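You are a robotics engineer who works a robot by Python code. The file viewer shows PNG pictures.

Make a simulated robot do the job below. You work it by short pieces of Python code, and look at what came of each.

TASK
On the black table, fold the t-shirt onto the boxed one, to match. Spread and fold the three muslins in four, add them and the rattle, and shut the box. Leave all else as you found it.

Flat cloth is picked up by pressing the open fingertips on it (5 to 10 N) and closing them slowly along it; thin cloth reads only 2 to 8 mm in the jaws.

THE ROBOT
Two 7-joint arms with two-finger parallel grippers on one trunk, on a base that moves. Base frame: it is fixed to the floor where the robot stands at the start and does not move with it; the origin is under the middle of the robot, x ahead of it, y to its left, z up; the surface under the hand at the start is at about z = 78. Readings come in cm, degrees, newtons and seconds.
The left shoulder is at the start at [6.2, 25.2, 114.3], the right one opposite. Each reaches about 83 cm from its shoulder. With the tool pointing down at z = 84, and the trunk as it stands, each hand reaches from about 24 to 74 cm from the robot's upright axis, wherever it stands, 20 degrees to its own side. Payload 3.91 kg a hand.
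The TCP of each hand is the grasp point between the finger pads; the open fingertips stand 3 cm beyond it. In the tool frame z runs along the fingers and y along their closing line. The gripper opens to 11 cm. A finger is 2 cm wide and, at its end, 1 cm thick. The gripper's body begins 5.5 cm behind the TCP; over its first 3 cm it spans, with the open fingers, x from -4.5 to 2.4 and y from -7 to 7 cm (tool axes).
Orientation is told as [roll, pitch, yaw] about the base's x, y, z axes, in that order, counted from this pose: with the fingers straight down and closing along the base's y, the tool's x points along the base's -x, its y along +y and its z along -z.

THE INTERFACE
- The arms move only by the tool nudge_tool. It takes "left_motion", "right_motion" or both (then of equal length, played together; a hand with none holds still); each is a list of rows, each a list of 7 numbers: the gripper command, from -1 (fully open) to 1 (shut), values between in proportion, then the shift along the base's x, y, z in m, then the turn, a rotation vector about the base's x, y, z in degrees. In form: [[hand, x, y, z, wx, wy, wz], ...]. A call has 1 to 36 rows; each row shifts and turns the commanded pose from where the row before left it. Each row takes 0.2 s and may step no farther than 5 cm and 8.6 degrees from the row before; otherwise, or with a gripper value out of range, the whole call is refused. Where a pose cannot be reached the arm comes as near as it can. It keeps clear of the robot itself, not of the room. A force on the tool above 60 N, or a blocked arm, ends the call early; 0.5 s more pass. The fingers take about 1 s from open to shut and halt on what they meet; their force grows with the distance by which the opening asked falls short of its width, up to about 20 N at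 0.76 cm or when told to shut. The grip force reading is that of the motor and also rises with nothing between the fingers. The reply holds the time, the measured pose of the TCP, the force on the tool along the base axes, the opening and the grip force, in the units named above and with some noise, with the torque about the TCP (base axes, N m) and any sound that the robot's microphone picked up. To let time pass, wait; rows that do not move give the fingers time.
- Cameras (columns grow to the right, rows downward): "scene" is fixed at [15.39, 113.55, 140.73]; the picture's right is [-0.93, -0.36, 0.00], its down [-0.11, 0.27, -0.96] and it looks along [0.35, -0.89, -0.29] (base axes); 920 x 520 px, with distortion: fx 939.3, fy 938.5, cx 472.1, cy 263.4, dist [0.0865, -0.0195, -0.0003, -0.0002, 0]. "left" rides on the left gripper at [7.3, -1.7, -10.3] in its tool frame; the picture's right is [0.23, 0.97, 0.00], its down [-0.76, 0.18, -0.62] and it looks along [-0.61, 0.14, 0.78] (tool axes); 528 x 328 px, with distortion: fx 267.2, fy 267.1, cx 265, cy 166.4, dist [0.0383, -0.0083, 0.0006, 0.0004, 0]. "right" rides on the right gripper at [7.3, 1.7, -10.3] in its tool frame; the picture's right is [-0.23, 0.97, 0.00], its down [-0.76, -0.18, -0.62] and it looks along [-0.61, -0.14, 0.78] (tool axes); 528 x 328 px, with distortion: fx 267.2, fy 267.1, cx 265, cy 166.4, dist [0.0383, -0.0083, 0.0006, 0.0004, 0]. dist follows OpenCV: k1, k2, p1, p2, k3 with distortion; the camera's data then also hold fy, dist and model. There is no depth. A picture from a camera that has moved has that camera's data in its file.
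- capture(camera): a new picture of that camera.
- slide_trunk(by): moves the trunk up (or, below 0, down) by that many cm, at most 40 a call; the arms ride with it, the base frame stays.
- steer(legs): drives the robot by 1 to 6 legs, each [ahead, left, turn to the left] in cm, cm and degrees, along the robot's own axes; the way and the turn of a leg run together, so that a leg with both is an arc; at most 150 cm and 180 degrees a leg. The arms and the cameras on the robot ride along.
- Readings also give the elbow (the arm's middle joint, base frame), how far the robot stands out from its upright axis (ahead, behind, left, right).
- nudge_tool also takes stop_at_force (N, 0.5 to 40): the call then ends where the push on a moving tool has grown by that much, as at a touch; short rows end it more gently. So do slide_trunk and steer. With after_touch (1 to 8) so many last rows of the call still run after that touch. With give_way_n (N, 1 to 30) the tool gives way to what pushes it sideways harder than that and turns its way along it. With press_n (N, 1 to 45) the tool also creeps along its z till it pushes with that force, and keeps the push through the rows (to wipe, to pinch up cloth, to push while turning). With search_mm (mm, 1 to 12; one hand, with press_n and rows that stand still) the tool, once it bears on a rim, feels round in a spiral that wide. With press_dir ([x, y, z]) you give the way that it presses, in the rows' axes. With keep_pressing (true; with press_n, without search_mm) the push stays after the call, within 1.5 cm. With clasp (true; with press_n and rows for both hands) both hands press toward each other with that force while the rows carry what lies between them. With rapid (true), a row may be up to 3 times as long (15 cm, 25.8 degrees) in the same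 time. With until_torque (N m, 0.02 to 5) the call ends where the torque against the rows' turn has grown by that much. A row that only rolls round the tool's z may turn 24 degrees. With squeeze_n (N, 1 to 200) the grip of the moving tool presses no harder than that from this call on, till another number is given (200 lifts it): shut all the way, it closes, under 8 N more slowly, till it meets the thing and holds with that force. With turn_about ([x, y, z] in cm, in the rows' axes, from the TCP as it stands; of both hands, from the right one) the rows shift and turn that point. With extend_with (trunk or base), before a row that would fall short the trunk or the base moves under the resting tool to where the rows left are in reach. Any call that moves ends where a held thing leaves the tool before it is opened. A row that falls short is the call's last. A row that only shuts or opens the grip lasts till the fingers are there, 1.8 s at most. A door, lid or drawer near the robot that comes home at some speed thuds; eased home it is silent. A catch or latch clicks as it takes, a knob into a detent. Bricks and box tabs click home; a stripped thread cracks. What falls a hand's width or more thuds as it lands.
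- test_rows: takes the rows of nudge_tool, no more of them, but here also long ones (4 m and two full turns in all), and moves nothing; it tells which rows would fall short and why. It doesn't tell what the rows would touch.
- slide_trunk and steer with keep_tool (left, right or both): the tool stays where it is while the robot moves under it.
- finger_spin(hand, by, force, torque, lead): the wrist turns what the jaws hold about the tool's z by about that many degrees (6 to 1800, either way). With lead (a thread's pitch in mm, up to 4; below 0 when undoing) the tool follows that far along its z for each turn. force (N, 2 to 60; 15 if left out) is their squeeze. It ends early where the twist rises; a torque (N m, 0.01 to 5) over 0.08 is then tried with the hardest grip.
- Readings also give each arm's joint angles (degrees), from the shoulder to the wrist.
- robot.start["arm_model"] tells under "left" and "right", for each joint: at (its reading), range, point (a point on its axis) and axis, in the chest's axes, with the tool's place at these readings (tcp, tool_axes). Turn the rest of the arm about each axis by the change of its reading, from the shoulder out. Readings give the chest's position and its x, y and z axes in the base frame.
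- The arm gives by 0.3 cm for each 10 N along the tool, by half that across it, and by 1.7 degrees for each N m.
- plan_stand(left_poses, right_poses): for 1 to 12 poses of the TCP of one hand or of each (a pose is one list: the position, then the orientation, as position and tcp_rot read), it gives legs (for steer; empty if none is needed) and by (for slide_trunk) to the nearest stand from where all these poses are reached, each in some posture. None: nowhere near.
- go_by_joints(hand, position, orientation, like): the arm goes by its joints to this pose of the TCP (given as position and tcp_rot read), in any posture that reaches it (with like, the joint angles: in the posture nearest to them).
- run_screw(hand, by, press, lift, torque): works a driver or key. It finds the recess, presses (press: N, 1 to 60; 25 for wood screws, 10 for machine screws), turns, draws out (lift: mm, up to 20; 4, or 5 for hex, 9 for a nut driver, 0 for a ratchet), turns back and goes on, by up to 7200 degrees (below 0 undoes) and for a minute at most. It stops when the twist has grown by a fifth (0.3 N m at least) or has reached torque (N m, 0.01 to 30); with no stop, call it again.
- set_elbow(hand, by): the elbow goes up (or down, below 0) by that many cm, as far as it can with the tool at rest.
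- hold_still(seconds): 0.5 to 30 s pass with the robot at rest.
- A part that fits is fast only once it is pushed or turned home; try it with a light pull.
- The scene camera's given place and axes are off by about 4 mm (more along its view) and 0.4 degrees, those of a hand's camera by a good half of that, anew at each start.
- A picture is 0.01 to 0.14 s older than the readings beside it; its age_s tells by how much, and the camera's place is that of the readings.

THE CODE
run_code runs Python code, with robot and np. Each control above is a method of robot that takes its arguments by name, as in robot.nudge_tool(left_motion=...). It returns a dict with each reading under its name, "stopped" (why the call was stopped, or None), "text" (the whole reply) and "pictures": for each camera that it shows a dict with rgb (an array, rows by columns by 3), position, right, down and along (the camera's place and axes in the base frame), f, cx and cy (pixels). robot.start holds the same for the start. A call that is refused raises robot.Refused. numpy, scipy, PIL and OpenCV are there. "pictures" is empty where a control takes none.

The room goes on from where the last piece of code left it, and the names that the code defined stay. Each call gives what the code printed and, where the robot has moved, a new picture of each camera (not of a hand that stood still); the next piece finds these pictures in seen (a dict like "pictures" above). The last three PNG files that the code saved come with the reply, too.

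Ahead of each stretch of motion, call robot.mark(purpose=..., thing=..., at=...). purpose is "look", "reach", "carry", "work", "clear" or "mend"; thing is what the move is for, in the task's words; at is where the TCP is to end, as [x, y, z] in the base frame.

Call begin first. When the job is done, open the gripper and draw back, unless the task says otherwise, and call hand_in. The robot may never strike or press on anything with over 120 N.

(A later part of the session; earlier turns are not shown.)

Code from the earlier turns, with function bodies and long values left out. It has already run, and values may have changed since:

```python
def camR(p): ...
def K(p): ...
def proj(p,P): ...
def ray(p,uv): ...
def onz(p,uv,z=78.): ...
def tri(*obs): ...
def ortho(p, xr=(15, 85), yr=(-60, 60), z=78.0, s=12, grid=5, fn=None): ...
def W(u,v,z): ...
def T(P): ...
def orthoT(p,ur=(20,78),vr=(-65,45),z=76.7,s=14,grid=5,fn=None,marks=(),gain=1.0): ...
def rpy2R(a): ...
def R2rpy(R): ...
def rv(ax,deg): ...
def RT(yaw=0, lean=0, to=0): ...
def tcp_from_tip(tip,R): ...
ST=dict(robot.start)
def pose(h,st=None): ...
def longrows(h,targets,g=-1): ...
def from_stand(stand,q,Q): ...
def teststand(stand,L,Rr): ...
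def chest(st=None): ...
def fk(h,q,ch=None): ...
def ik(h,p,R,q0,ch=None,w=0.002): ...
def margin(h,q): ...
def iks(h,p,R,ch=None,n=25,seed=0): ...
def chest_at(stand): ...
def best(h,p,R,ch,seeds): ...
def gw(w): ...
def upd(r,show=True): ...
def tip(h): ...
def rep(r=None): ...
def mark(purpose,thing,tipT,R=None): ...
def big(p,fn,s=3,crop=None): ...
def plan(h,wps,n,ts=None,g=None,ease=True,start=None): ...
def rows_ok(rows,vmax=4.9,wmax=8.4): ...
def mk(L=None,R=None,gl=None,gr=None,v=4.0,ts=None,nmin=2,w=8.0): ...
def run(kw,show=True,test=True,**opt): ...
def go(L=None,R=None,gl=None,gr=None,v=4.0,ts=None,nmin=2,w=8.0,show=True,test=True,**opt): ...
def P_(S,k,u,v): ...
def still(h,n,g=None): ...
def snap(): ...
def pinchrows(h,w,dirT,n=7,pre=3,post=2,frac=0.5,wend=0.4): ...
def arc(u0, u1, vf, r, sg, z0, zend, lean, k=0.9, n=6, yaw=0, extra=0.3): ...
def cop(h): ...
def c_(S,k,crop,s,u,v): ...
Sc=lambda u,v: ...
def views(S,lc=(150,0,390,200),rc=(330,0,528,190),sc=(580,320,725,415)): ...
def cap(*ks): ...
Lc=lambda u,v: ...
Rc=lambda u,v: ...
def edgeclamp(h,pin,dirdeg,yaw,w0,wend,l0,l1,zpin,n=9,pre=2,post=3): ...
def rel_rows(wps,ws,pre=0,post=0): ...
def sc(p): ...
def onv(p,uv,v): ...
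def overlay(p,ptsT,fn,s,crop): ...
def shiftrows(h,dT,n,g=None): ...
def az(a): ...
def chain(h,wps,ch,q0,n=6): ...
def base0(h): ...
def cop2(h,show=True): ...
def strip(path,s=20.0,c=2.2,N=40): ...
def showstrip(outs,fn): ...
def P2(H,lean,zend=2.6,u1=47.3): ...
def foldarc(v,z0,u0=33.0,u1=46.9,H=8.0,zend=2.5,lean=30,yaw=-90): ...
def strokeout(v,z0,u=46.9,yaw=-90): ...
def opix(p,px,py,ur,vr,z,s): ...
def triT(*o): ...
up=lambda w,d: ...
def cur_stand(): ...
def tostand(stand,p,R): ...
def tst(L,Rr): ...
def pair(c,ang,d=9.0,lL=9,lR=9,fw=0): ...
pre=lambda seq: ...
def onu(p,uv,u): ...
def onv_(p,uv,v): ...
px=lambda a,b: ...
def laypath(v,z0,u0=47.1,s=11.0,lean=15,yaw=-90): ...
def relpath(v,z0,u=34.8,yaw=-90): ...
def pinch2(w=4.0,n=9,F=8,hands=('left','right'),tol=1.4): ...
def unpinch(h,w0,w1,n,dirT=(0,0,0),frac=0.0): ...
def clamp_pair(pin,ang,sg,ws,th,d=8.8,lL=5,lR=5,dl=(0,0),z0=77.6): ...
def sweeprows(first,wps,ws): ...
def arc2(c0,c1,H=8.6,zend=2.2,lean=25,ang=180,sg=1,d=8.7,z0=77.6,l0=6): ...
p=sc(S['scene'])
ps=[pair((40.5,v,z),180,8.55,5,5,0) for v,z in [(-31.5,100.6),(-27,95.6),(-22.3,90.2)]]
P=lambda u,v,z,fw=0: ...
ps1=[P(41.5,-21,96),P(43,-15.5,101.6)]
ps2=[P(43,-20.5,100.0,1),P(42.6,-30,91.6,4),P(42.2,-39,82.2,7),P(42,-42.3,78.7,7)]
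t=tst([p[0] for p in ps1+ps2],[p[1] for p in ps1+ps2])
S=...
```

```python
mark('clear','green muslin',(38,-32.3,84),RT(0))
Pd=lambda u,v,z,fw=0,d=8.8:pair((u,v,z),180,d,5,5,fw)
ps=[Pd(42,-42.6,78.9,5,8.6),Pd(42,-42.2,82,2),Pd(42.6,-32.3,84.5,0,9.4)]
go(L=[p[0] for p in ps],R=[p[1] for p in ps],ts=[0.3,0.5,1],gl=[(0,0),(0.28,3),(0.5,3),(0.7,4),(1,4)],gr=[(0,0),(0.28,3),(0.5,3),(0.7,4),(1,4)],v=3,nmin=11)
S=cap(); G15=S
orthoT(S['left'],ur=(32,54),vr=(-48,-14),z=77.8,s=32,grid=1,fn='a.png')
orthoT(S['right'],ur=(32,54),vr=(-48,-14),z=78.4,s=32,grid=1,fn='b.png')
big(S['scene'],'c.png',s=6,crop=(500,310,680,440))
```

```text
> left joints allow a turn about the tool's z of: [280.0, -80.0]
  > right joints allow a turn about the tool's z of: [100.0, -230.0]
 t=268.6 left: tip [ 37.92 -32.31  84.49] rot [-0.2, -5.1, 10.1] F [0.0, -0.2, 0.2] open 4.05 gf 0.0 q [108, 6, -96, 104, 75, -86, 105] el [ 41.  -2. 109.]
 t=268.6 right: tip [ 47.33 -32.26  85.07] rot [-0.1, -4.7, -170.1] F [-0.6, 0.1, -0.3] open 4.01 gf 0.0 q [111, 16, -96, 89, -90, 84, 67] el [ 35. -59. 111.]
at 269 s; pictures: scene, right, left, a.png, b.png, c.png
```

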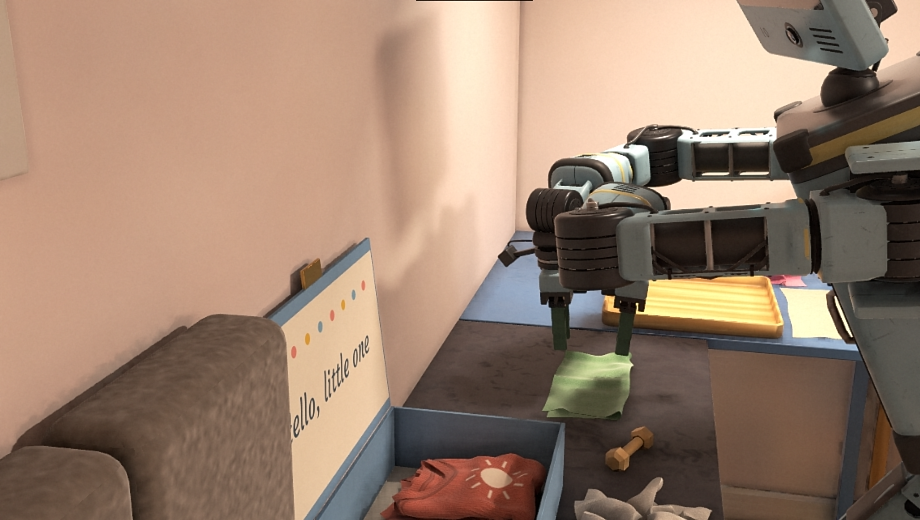

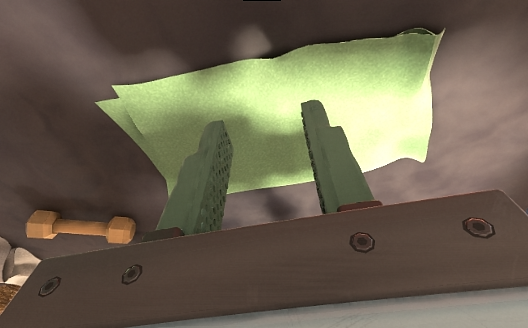

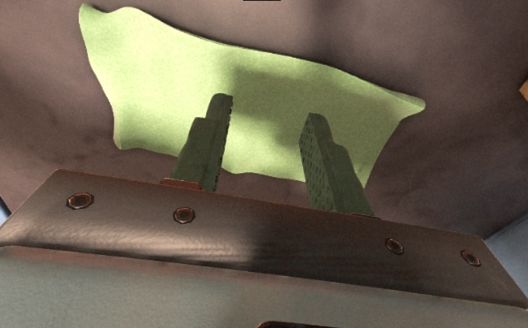

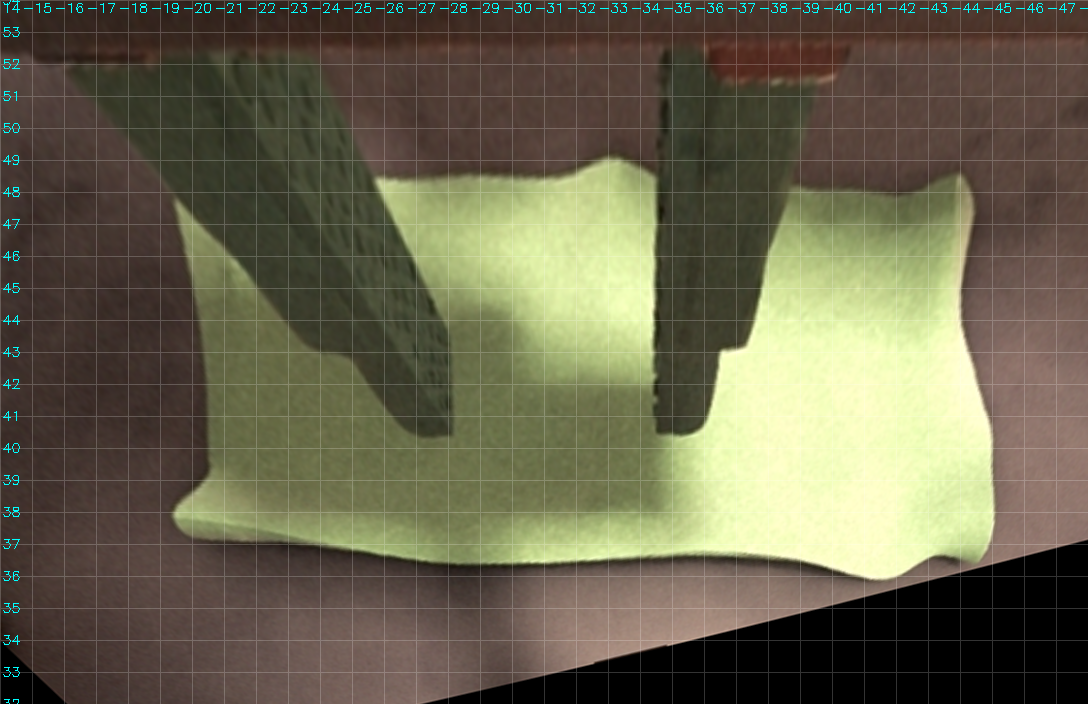

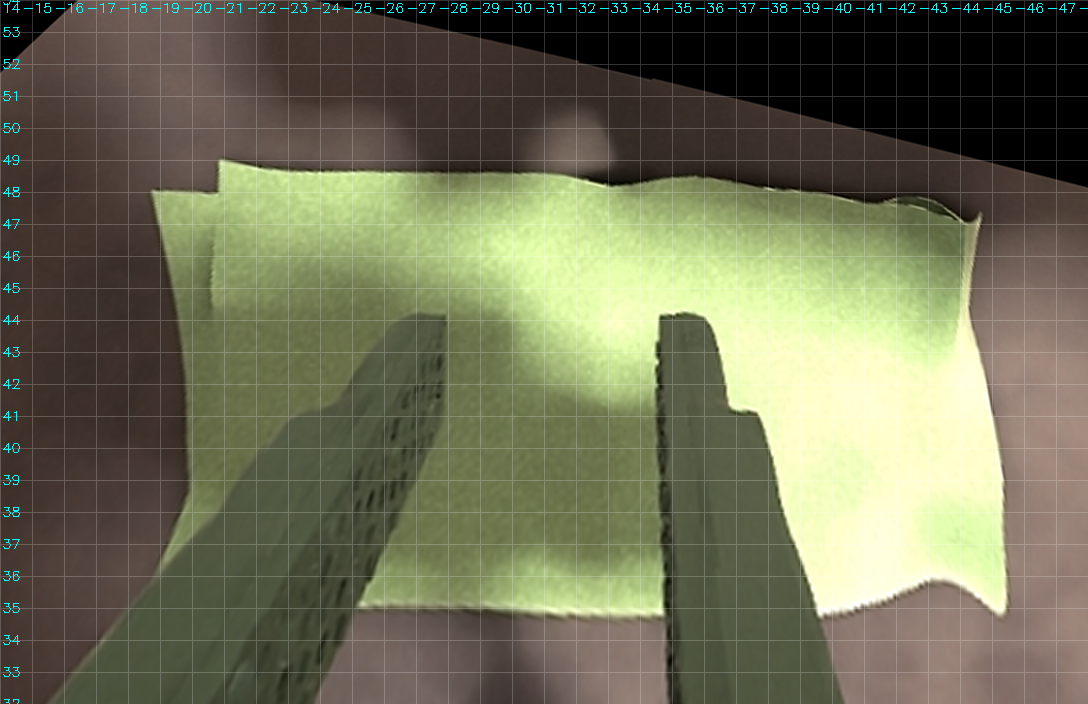

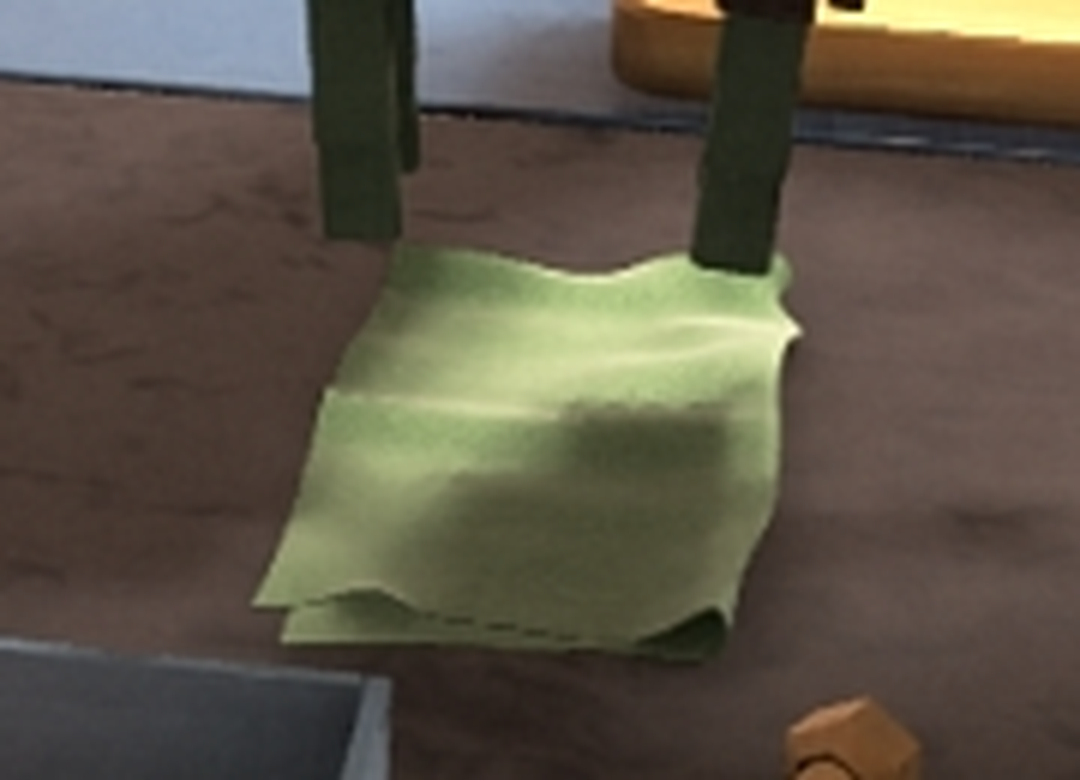

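```python
Rr=RT(180,11,180)
mark('mend','green muslin',(45.1,-31.1,78.6),Rr)
go(R=[((46.4,-33.2,79.3),Rr)],L=[((36.9,-32.2,83),RT(0,5,0))],v=2.2,nmin=4,show=False)
run({'right_motion':still('right',3)+shiftrows('right',(-1.4,2.1,0),5)+still('right',1)},test=False,press_n=4,show=False)
print(tip('right').round(2),ST['right_force'])
go(R=[((45.6,-31.1,80.2),Rr),((46.8,-31.1,81),Rr)],v=1.5,nmin=3)
S=cap(); G16=S
orthoT(S['right'],ur=(38,52),vr=(-48,-16),z=78.4,s=44,grid=1,fn='b.png')
big(S['scene'],'c.png',s=6,crop=(500,310,680,440))
```

```text
[ 44.86 -31.04  78.56] [0.3, -0.6, 2.6]
  > right joints allow a turn about the tool's z of: [110.0, -230.0]
 t=272.9 left: tip [ 36.89 -32.15  82.95] rot [-0.1, -5.1, 10.1] F [-0.4, 0.0, 0.0] open 4.05 gf 0.0 q [107, 6, -98, 105, 74, -85, 107] el [ 41.  -2. 109.]
 t=272.9 right: tip [ 46.74 -31.17  80.85] rot [0.1, -11.2, -169.8] F [-0.4, 0.0, -0.4] open 4.01 gf 0.1 q [106, 12, -97, 80, -88, 85, 62] el [ 35. -57. 109.]
at 273 s; pictures: scene, right, left, b.png, c.png
```

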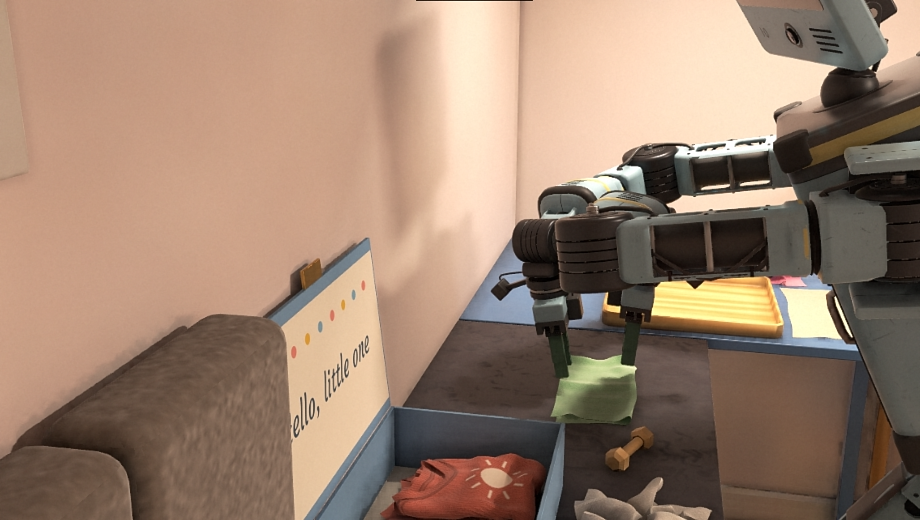

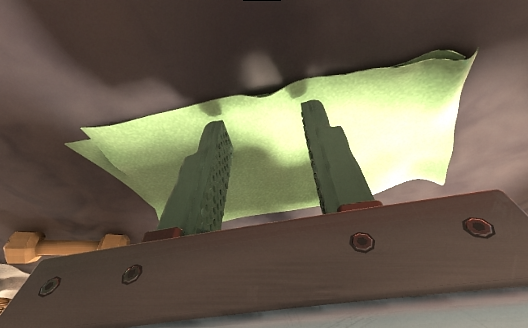

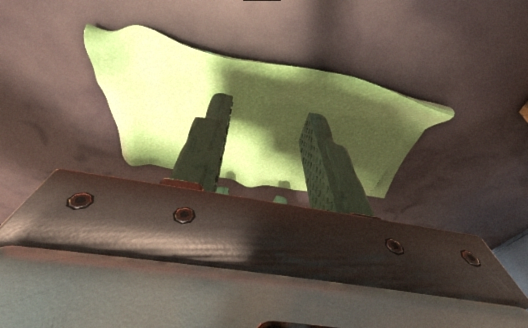

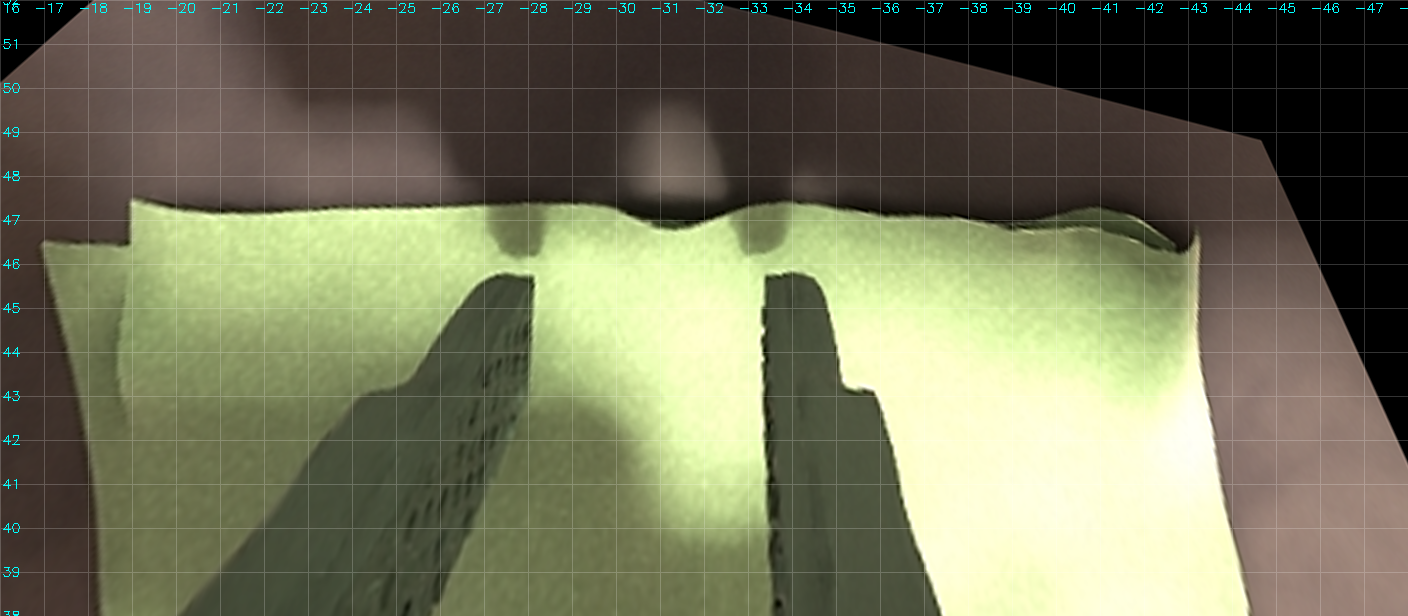

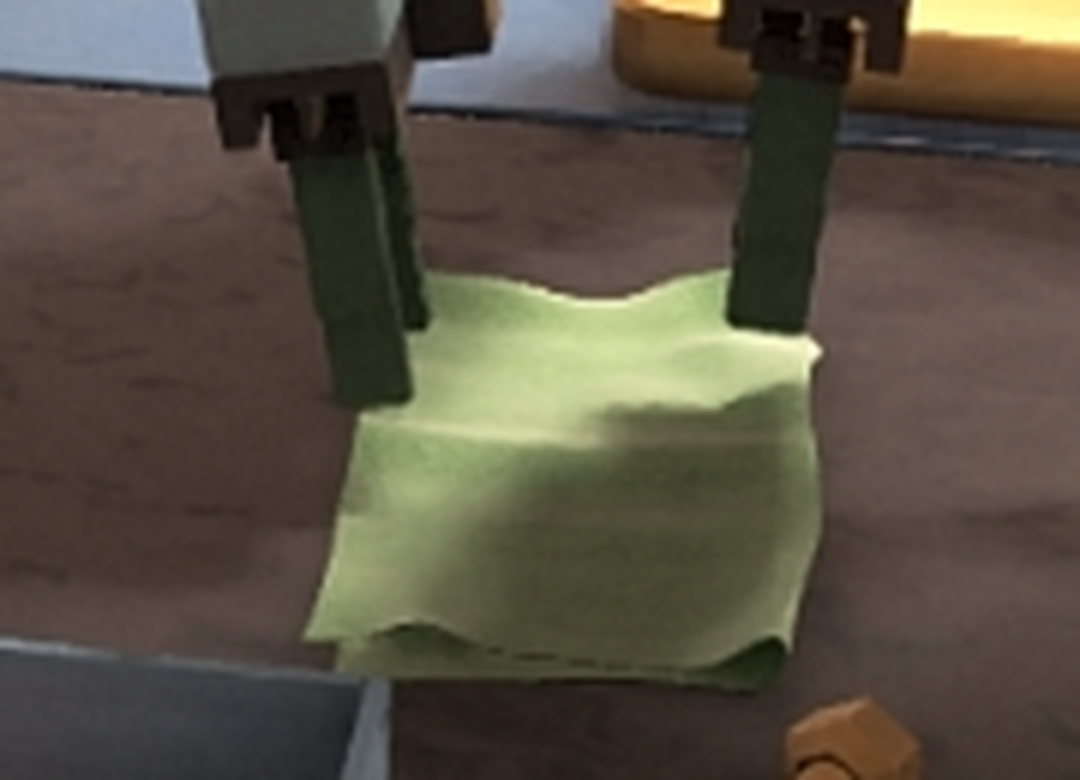

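```python
orthoT(G16['left'],ur=(32,52),vr=(-48,-14),z=77.9,s=40,grid=1,fn='a.png')
orthoT(G16['right'],ur=(32,52),vr=(-48,-14),z=78.5,s=40,grid=1,fn='b.png')
print(T(G16['left']['position']),T(G16['right']['position']))
```

```text
[ 28.43541491 -33.84189237  95.5       ] [ 56.44019863 -32.80918285  92.5       ]
at 273 s; pictures: a.png, b.png
```

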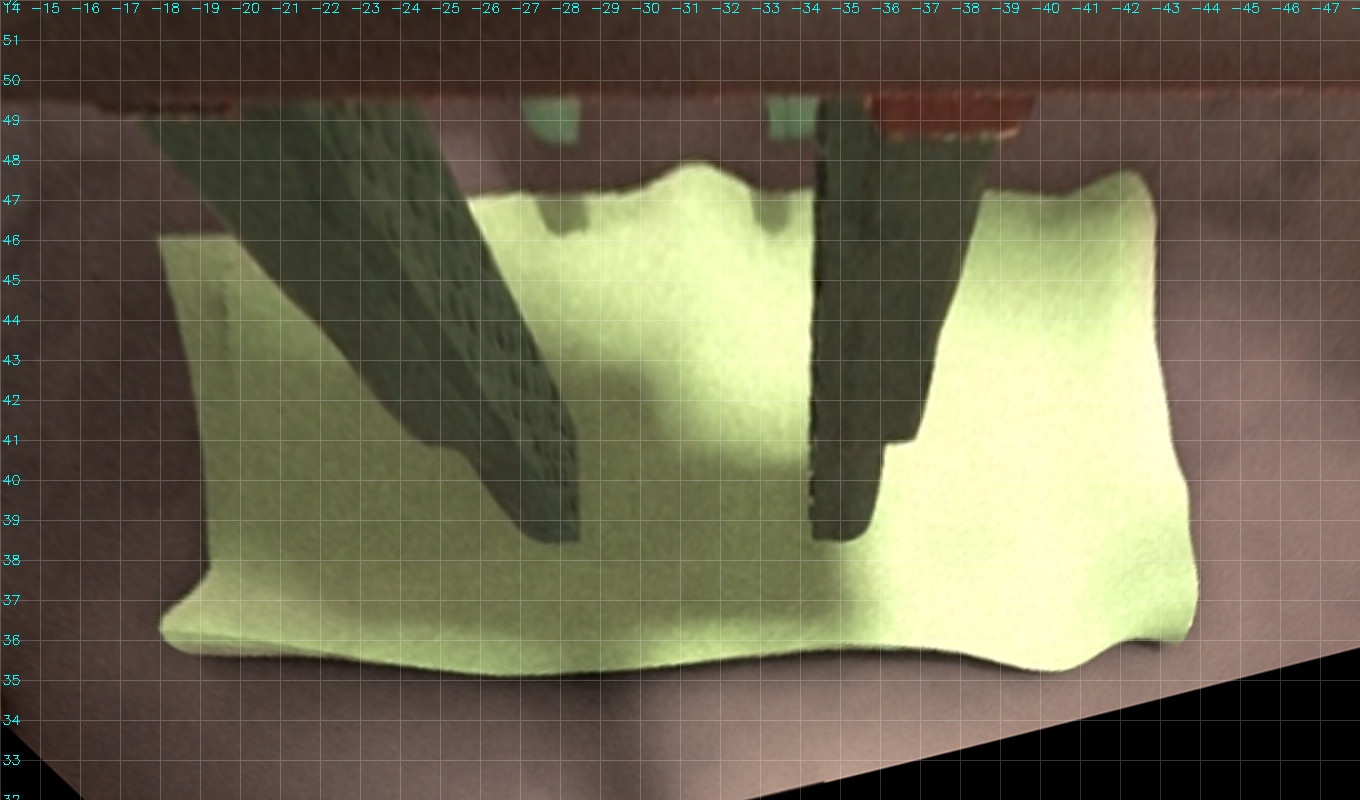

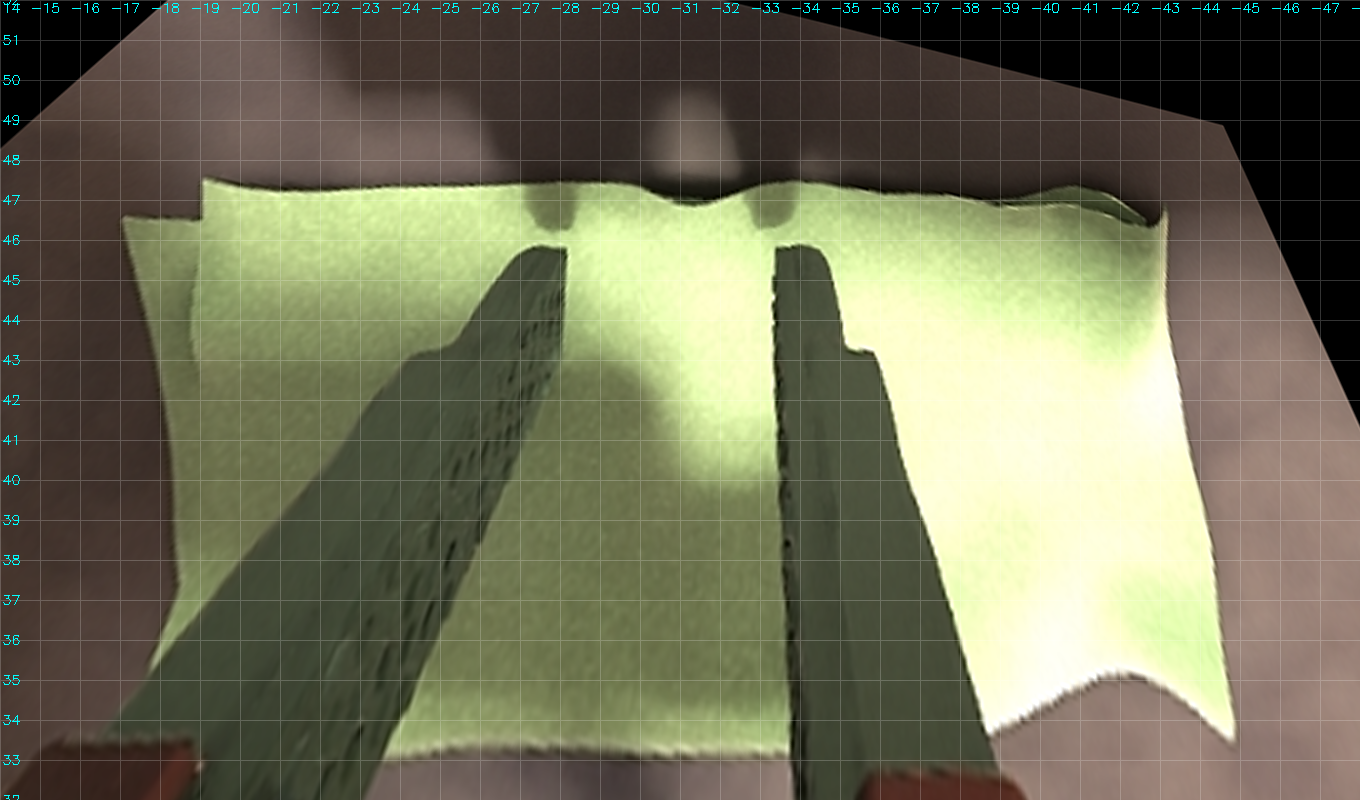

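```python
a=pair((40.85,-30.9,78.8),184.7,9.7,1.6,1.6,0.3)[0]; b=pair((40.85,-30.9,78.8),184.7,9.7,1.6,1.6,0.1)[1]
mark('reach','green muslin',(36.0,-31.3,77.8),a[1])
go(L=[a],R=[b],gl=5,gr=5,v=1.8,nmin=5,show=False)
for h in('left','right'): base0(h)
run({h+'_motion':still(h,5) for h in('left','right')},show=False,test=False,press_n=10,keep_pressing=True)
print(cop2('left'),cop2('right')); rep()
S=cap(); big(S['left'],'a.png',s=3); big(S['right'],'b.png',s=3); big(S['scene'],'c.png',s=4,crop=(480,200,720,440))
```

```text
left CoP along tool y (az 94) -1.62 tool x -0.23 F [-1.4  2.2 11.9] tip [ 36.02 -31.4   77.73]
right CoP along tool y (az -86) 0.31 tool x 0.76 F [ 0.7 -2.  10.8] tip [ 45.71 -30.46  78.35]
-1.6212304716339272 0.30896458264424703
 t=275.6 left: tip [ 36.02 -31.4   77.73] rot [0.1, -1.6, 14.4] F [-2.2, 1.8, 12.0] open 5.0 gf 0.0 q [101, 7, -101, 102, 71, -82, 109] el [ 40.  -1. 105.]
 t=275.6 right: tip [ 45.71 -30.46  78.35] rot [-0.2, -1.3, -165.8] F [0.7, -1.7, 10.5] open 5.02 gf 0.1 q [105, 14, -101, 90, -99, 77, 68] el [ 34. -58. 108.]
at 276 s; pictures: scene, right, left, a.png, b.png, c.png
```

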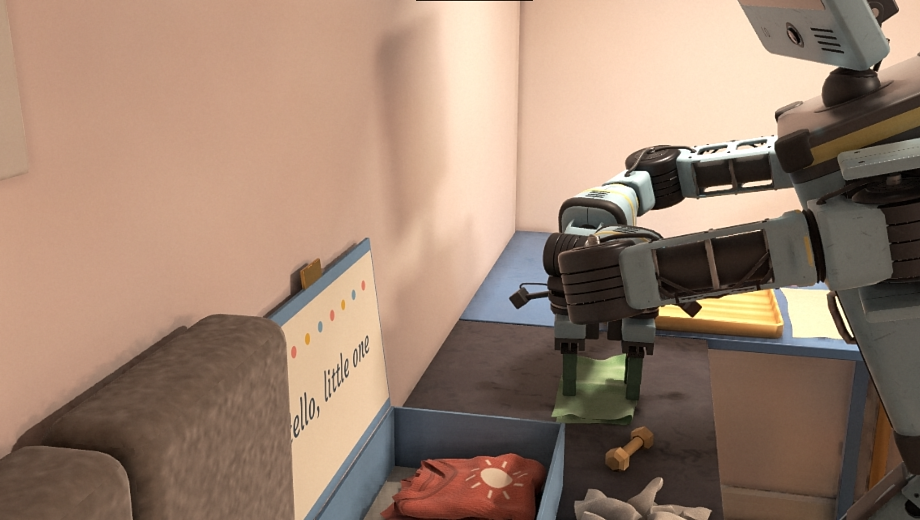

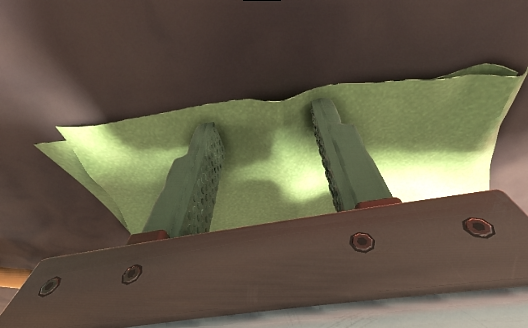

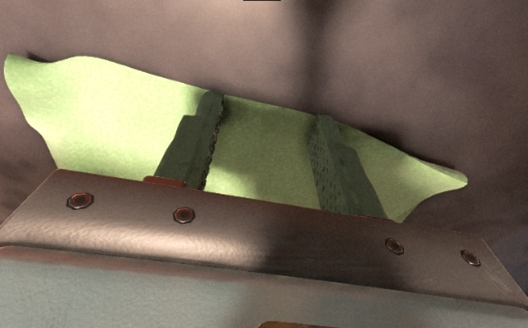

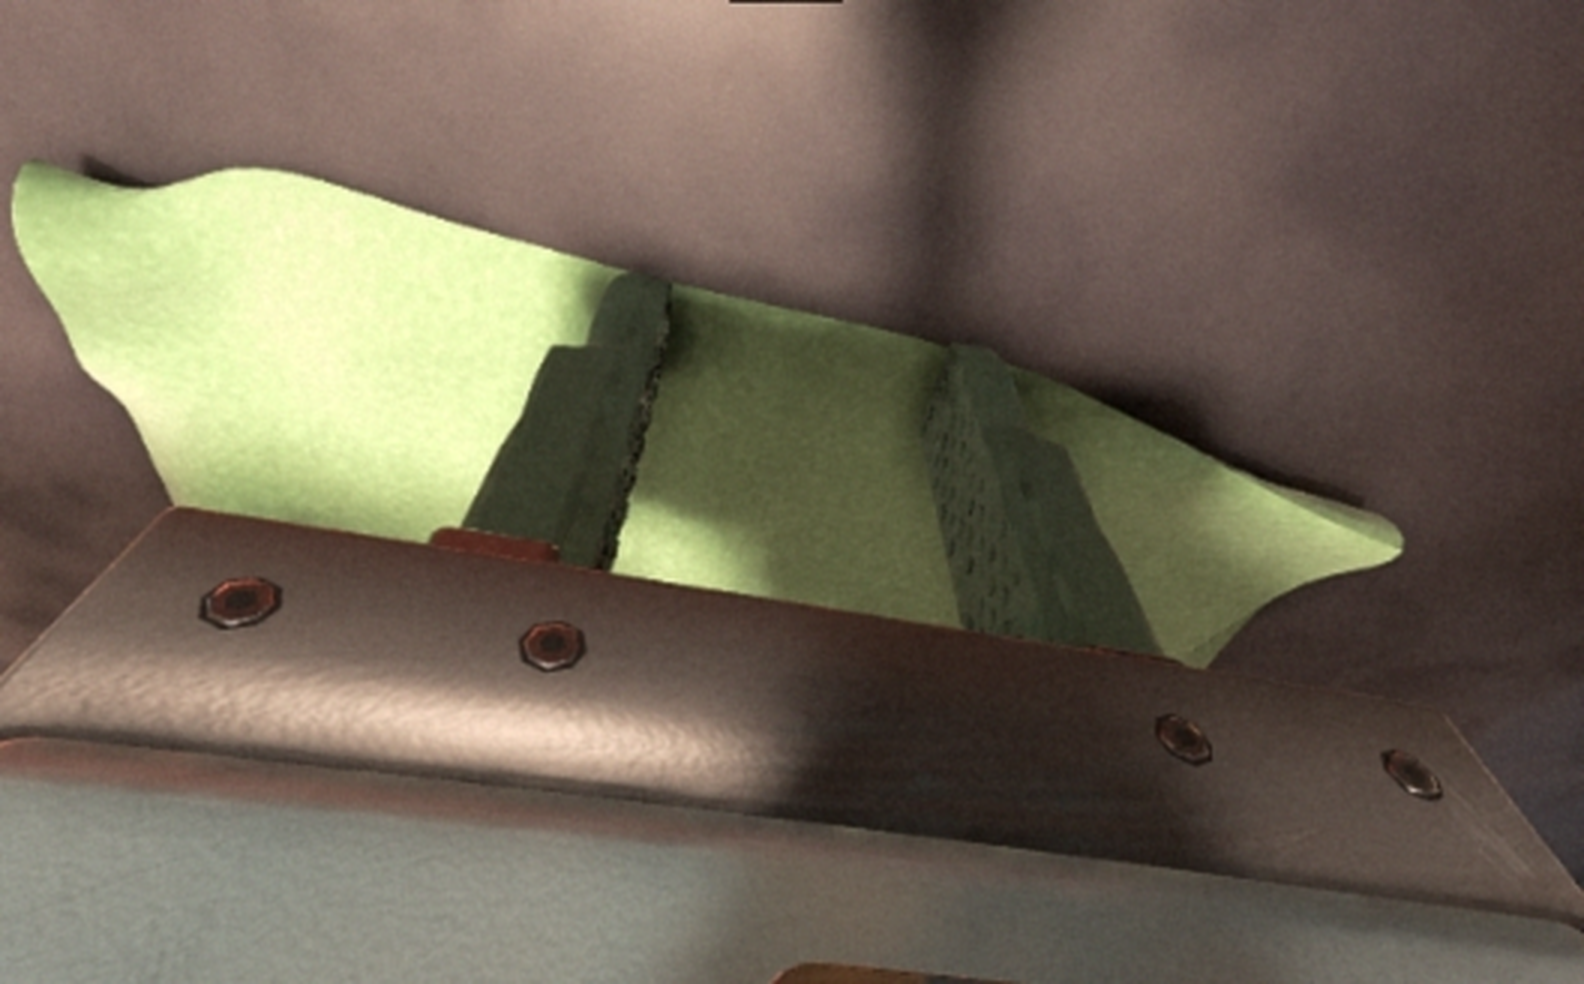

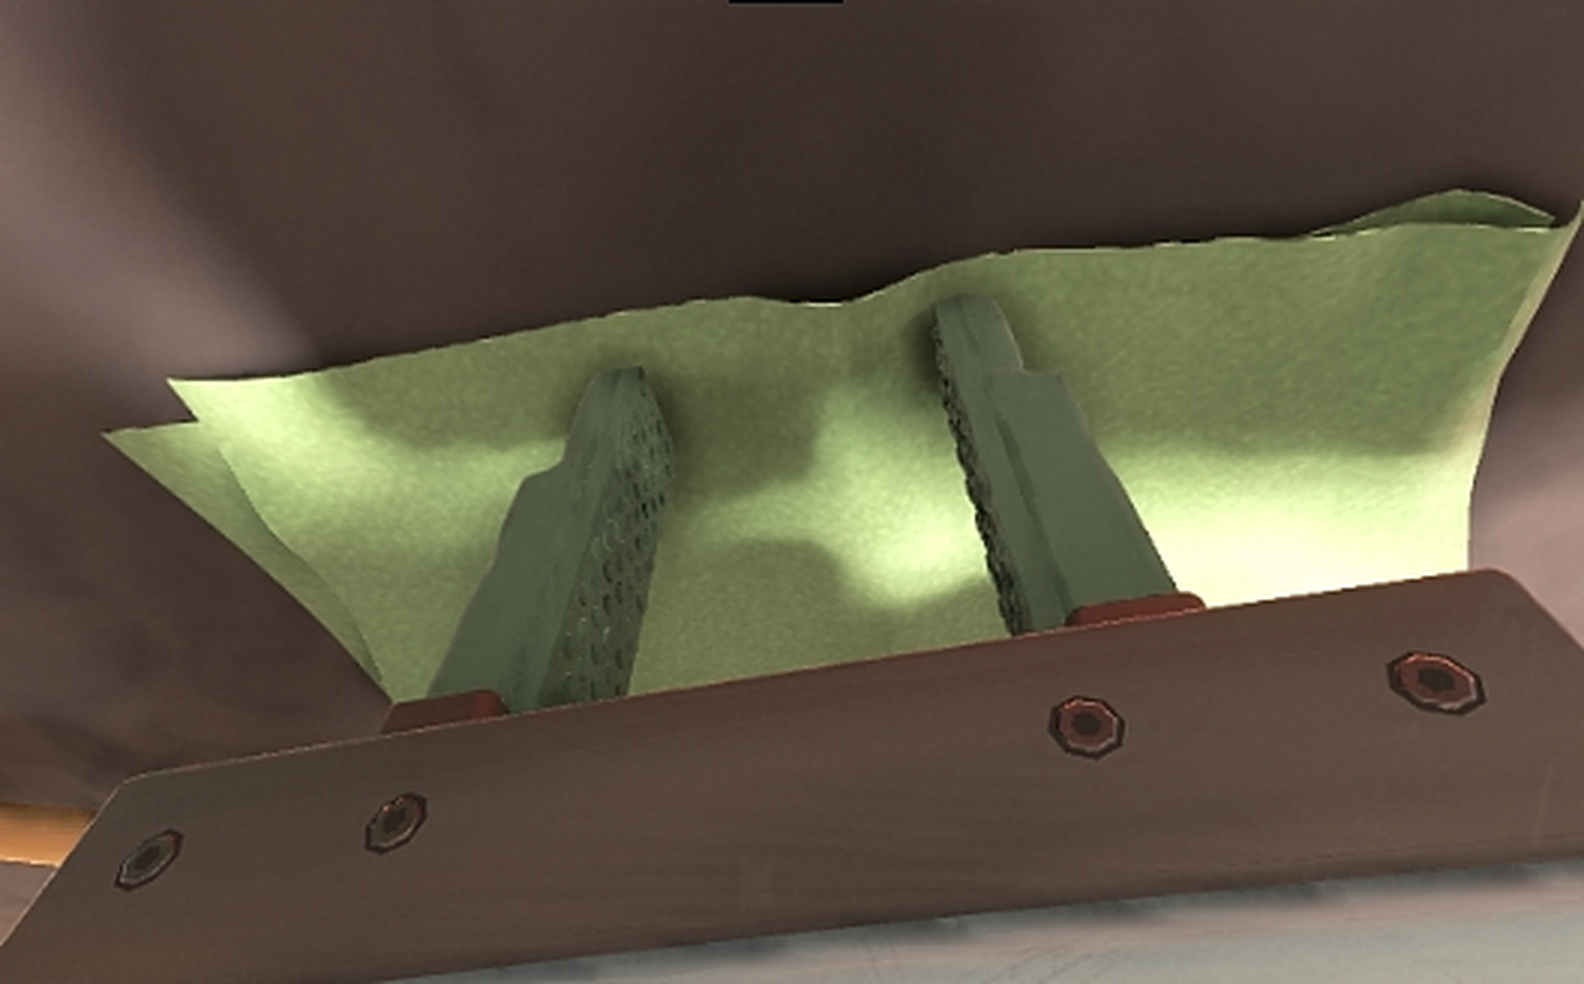

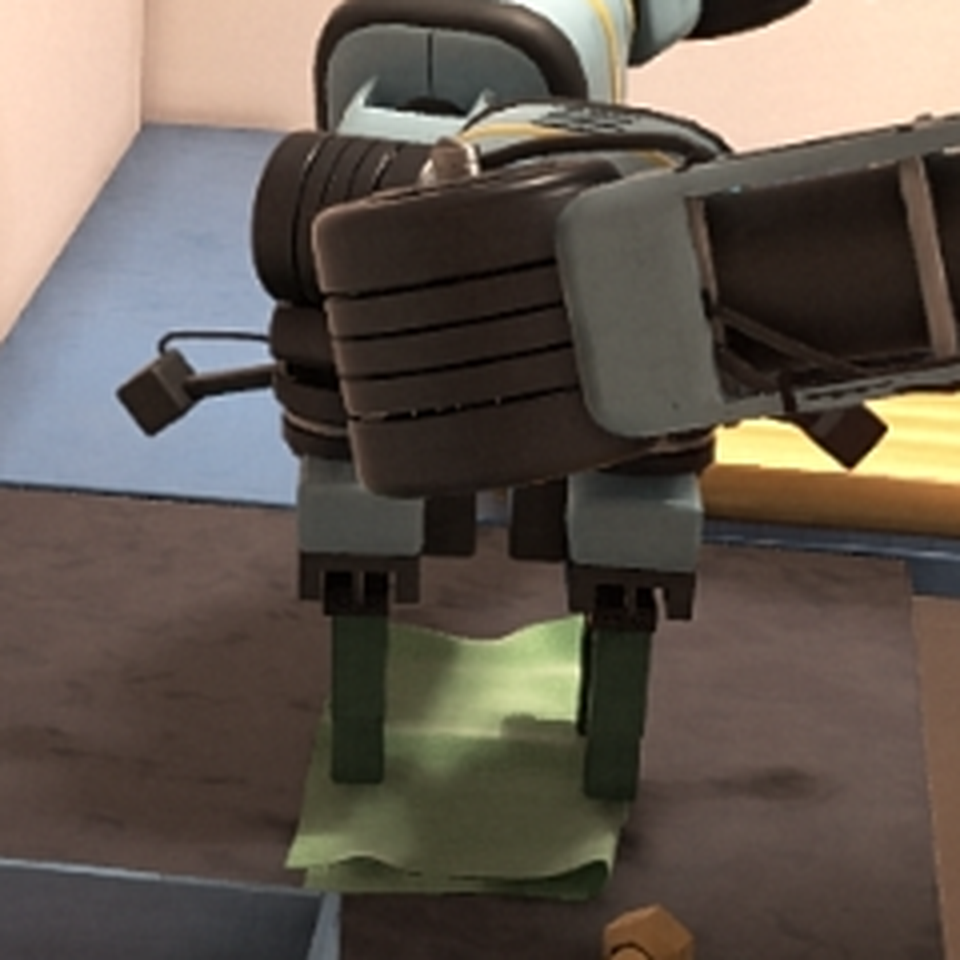

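```python
rl=unpinch('left',5,3.2,6); rr=unpinch('right',5,3.2,6)
rot=-0.28*W(*az(184.7))*-1
rl[0][4:]=[float(x) for x in rot]
print(rot, T(rv(rot/np.linalg.norm(rot),np.linalg.norm(rot))@a[1][:,2]).round(4), T(a[1][:,2]).round(4))
run({'left_motion':rl,'right_motion':rr},test=False,press_n=10,keep_pressing=True)
print(cop2('left'),cop2('right'))
S=cap(); big(S['left'],'a.png',s=3); big(S['right'],'b.png',s=3); big(S['scene'],'c.png',s=6,crop=(500,310,680,440))
```

```text
[-0.27083497 -0.07105222  0.        ] [ 0.0278  0.0026 -0.9996] [ 0.0274  0.0075 -0.9996]
  > left joints allow a turn about the tool's z of: [170.0, -80.0]
  > right joints allow a turn about the tool's z of: [110.0, -170.0]
 t=278.0 left: tip [ 36.01 -31.4   77.73] rot [-0.1, -1.5, 14.4] F [0.4, -0.6, 7.9] open 3.23 gf 1.6 q [101, 7, -101, 102, 71, -82, 109] el [ 40.  -1. 105.]
 t=278.0 right: tip [ 45.71 -30.44  78.35] rot [-0.3, -1.2, -165.7] F [-0.5, 0.0, 10.5] open 3.21 gf 1.6 q [105, 14, -101, 90, -99, 77, 68] el [ 34. -58. 108.]
left CoP along tool y (az 94) 0.42 tool x -0.11 F [ 0.7 -0.6  7.8] tip [ 36.01 -31.4   77.73]
right CoP along tool y (az -86) 0.38 tool x 0.98 F [-0.2 -0.2 10.8] tip [ 45.71 -30.44  78.35]
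0.420640470444195 0.38364242033700807
at 278 s; pictures: scene, right, left, a.png, b.png, c.png
```

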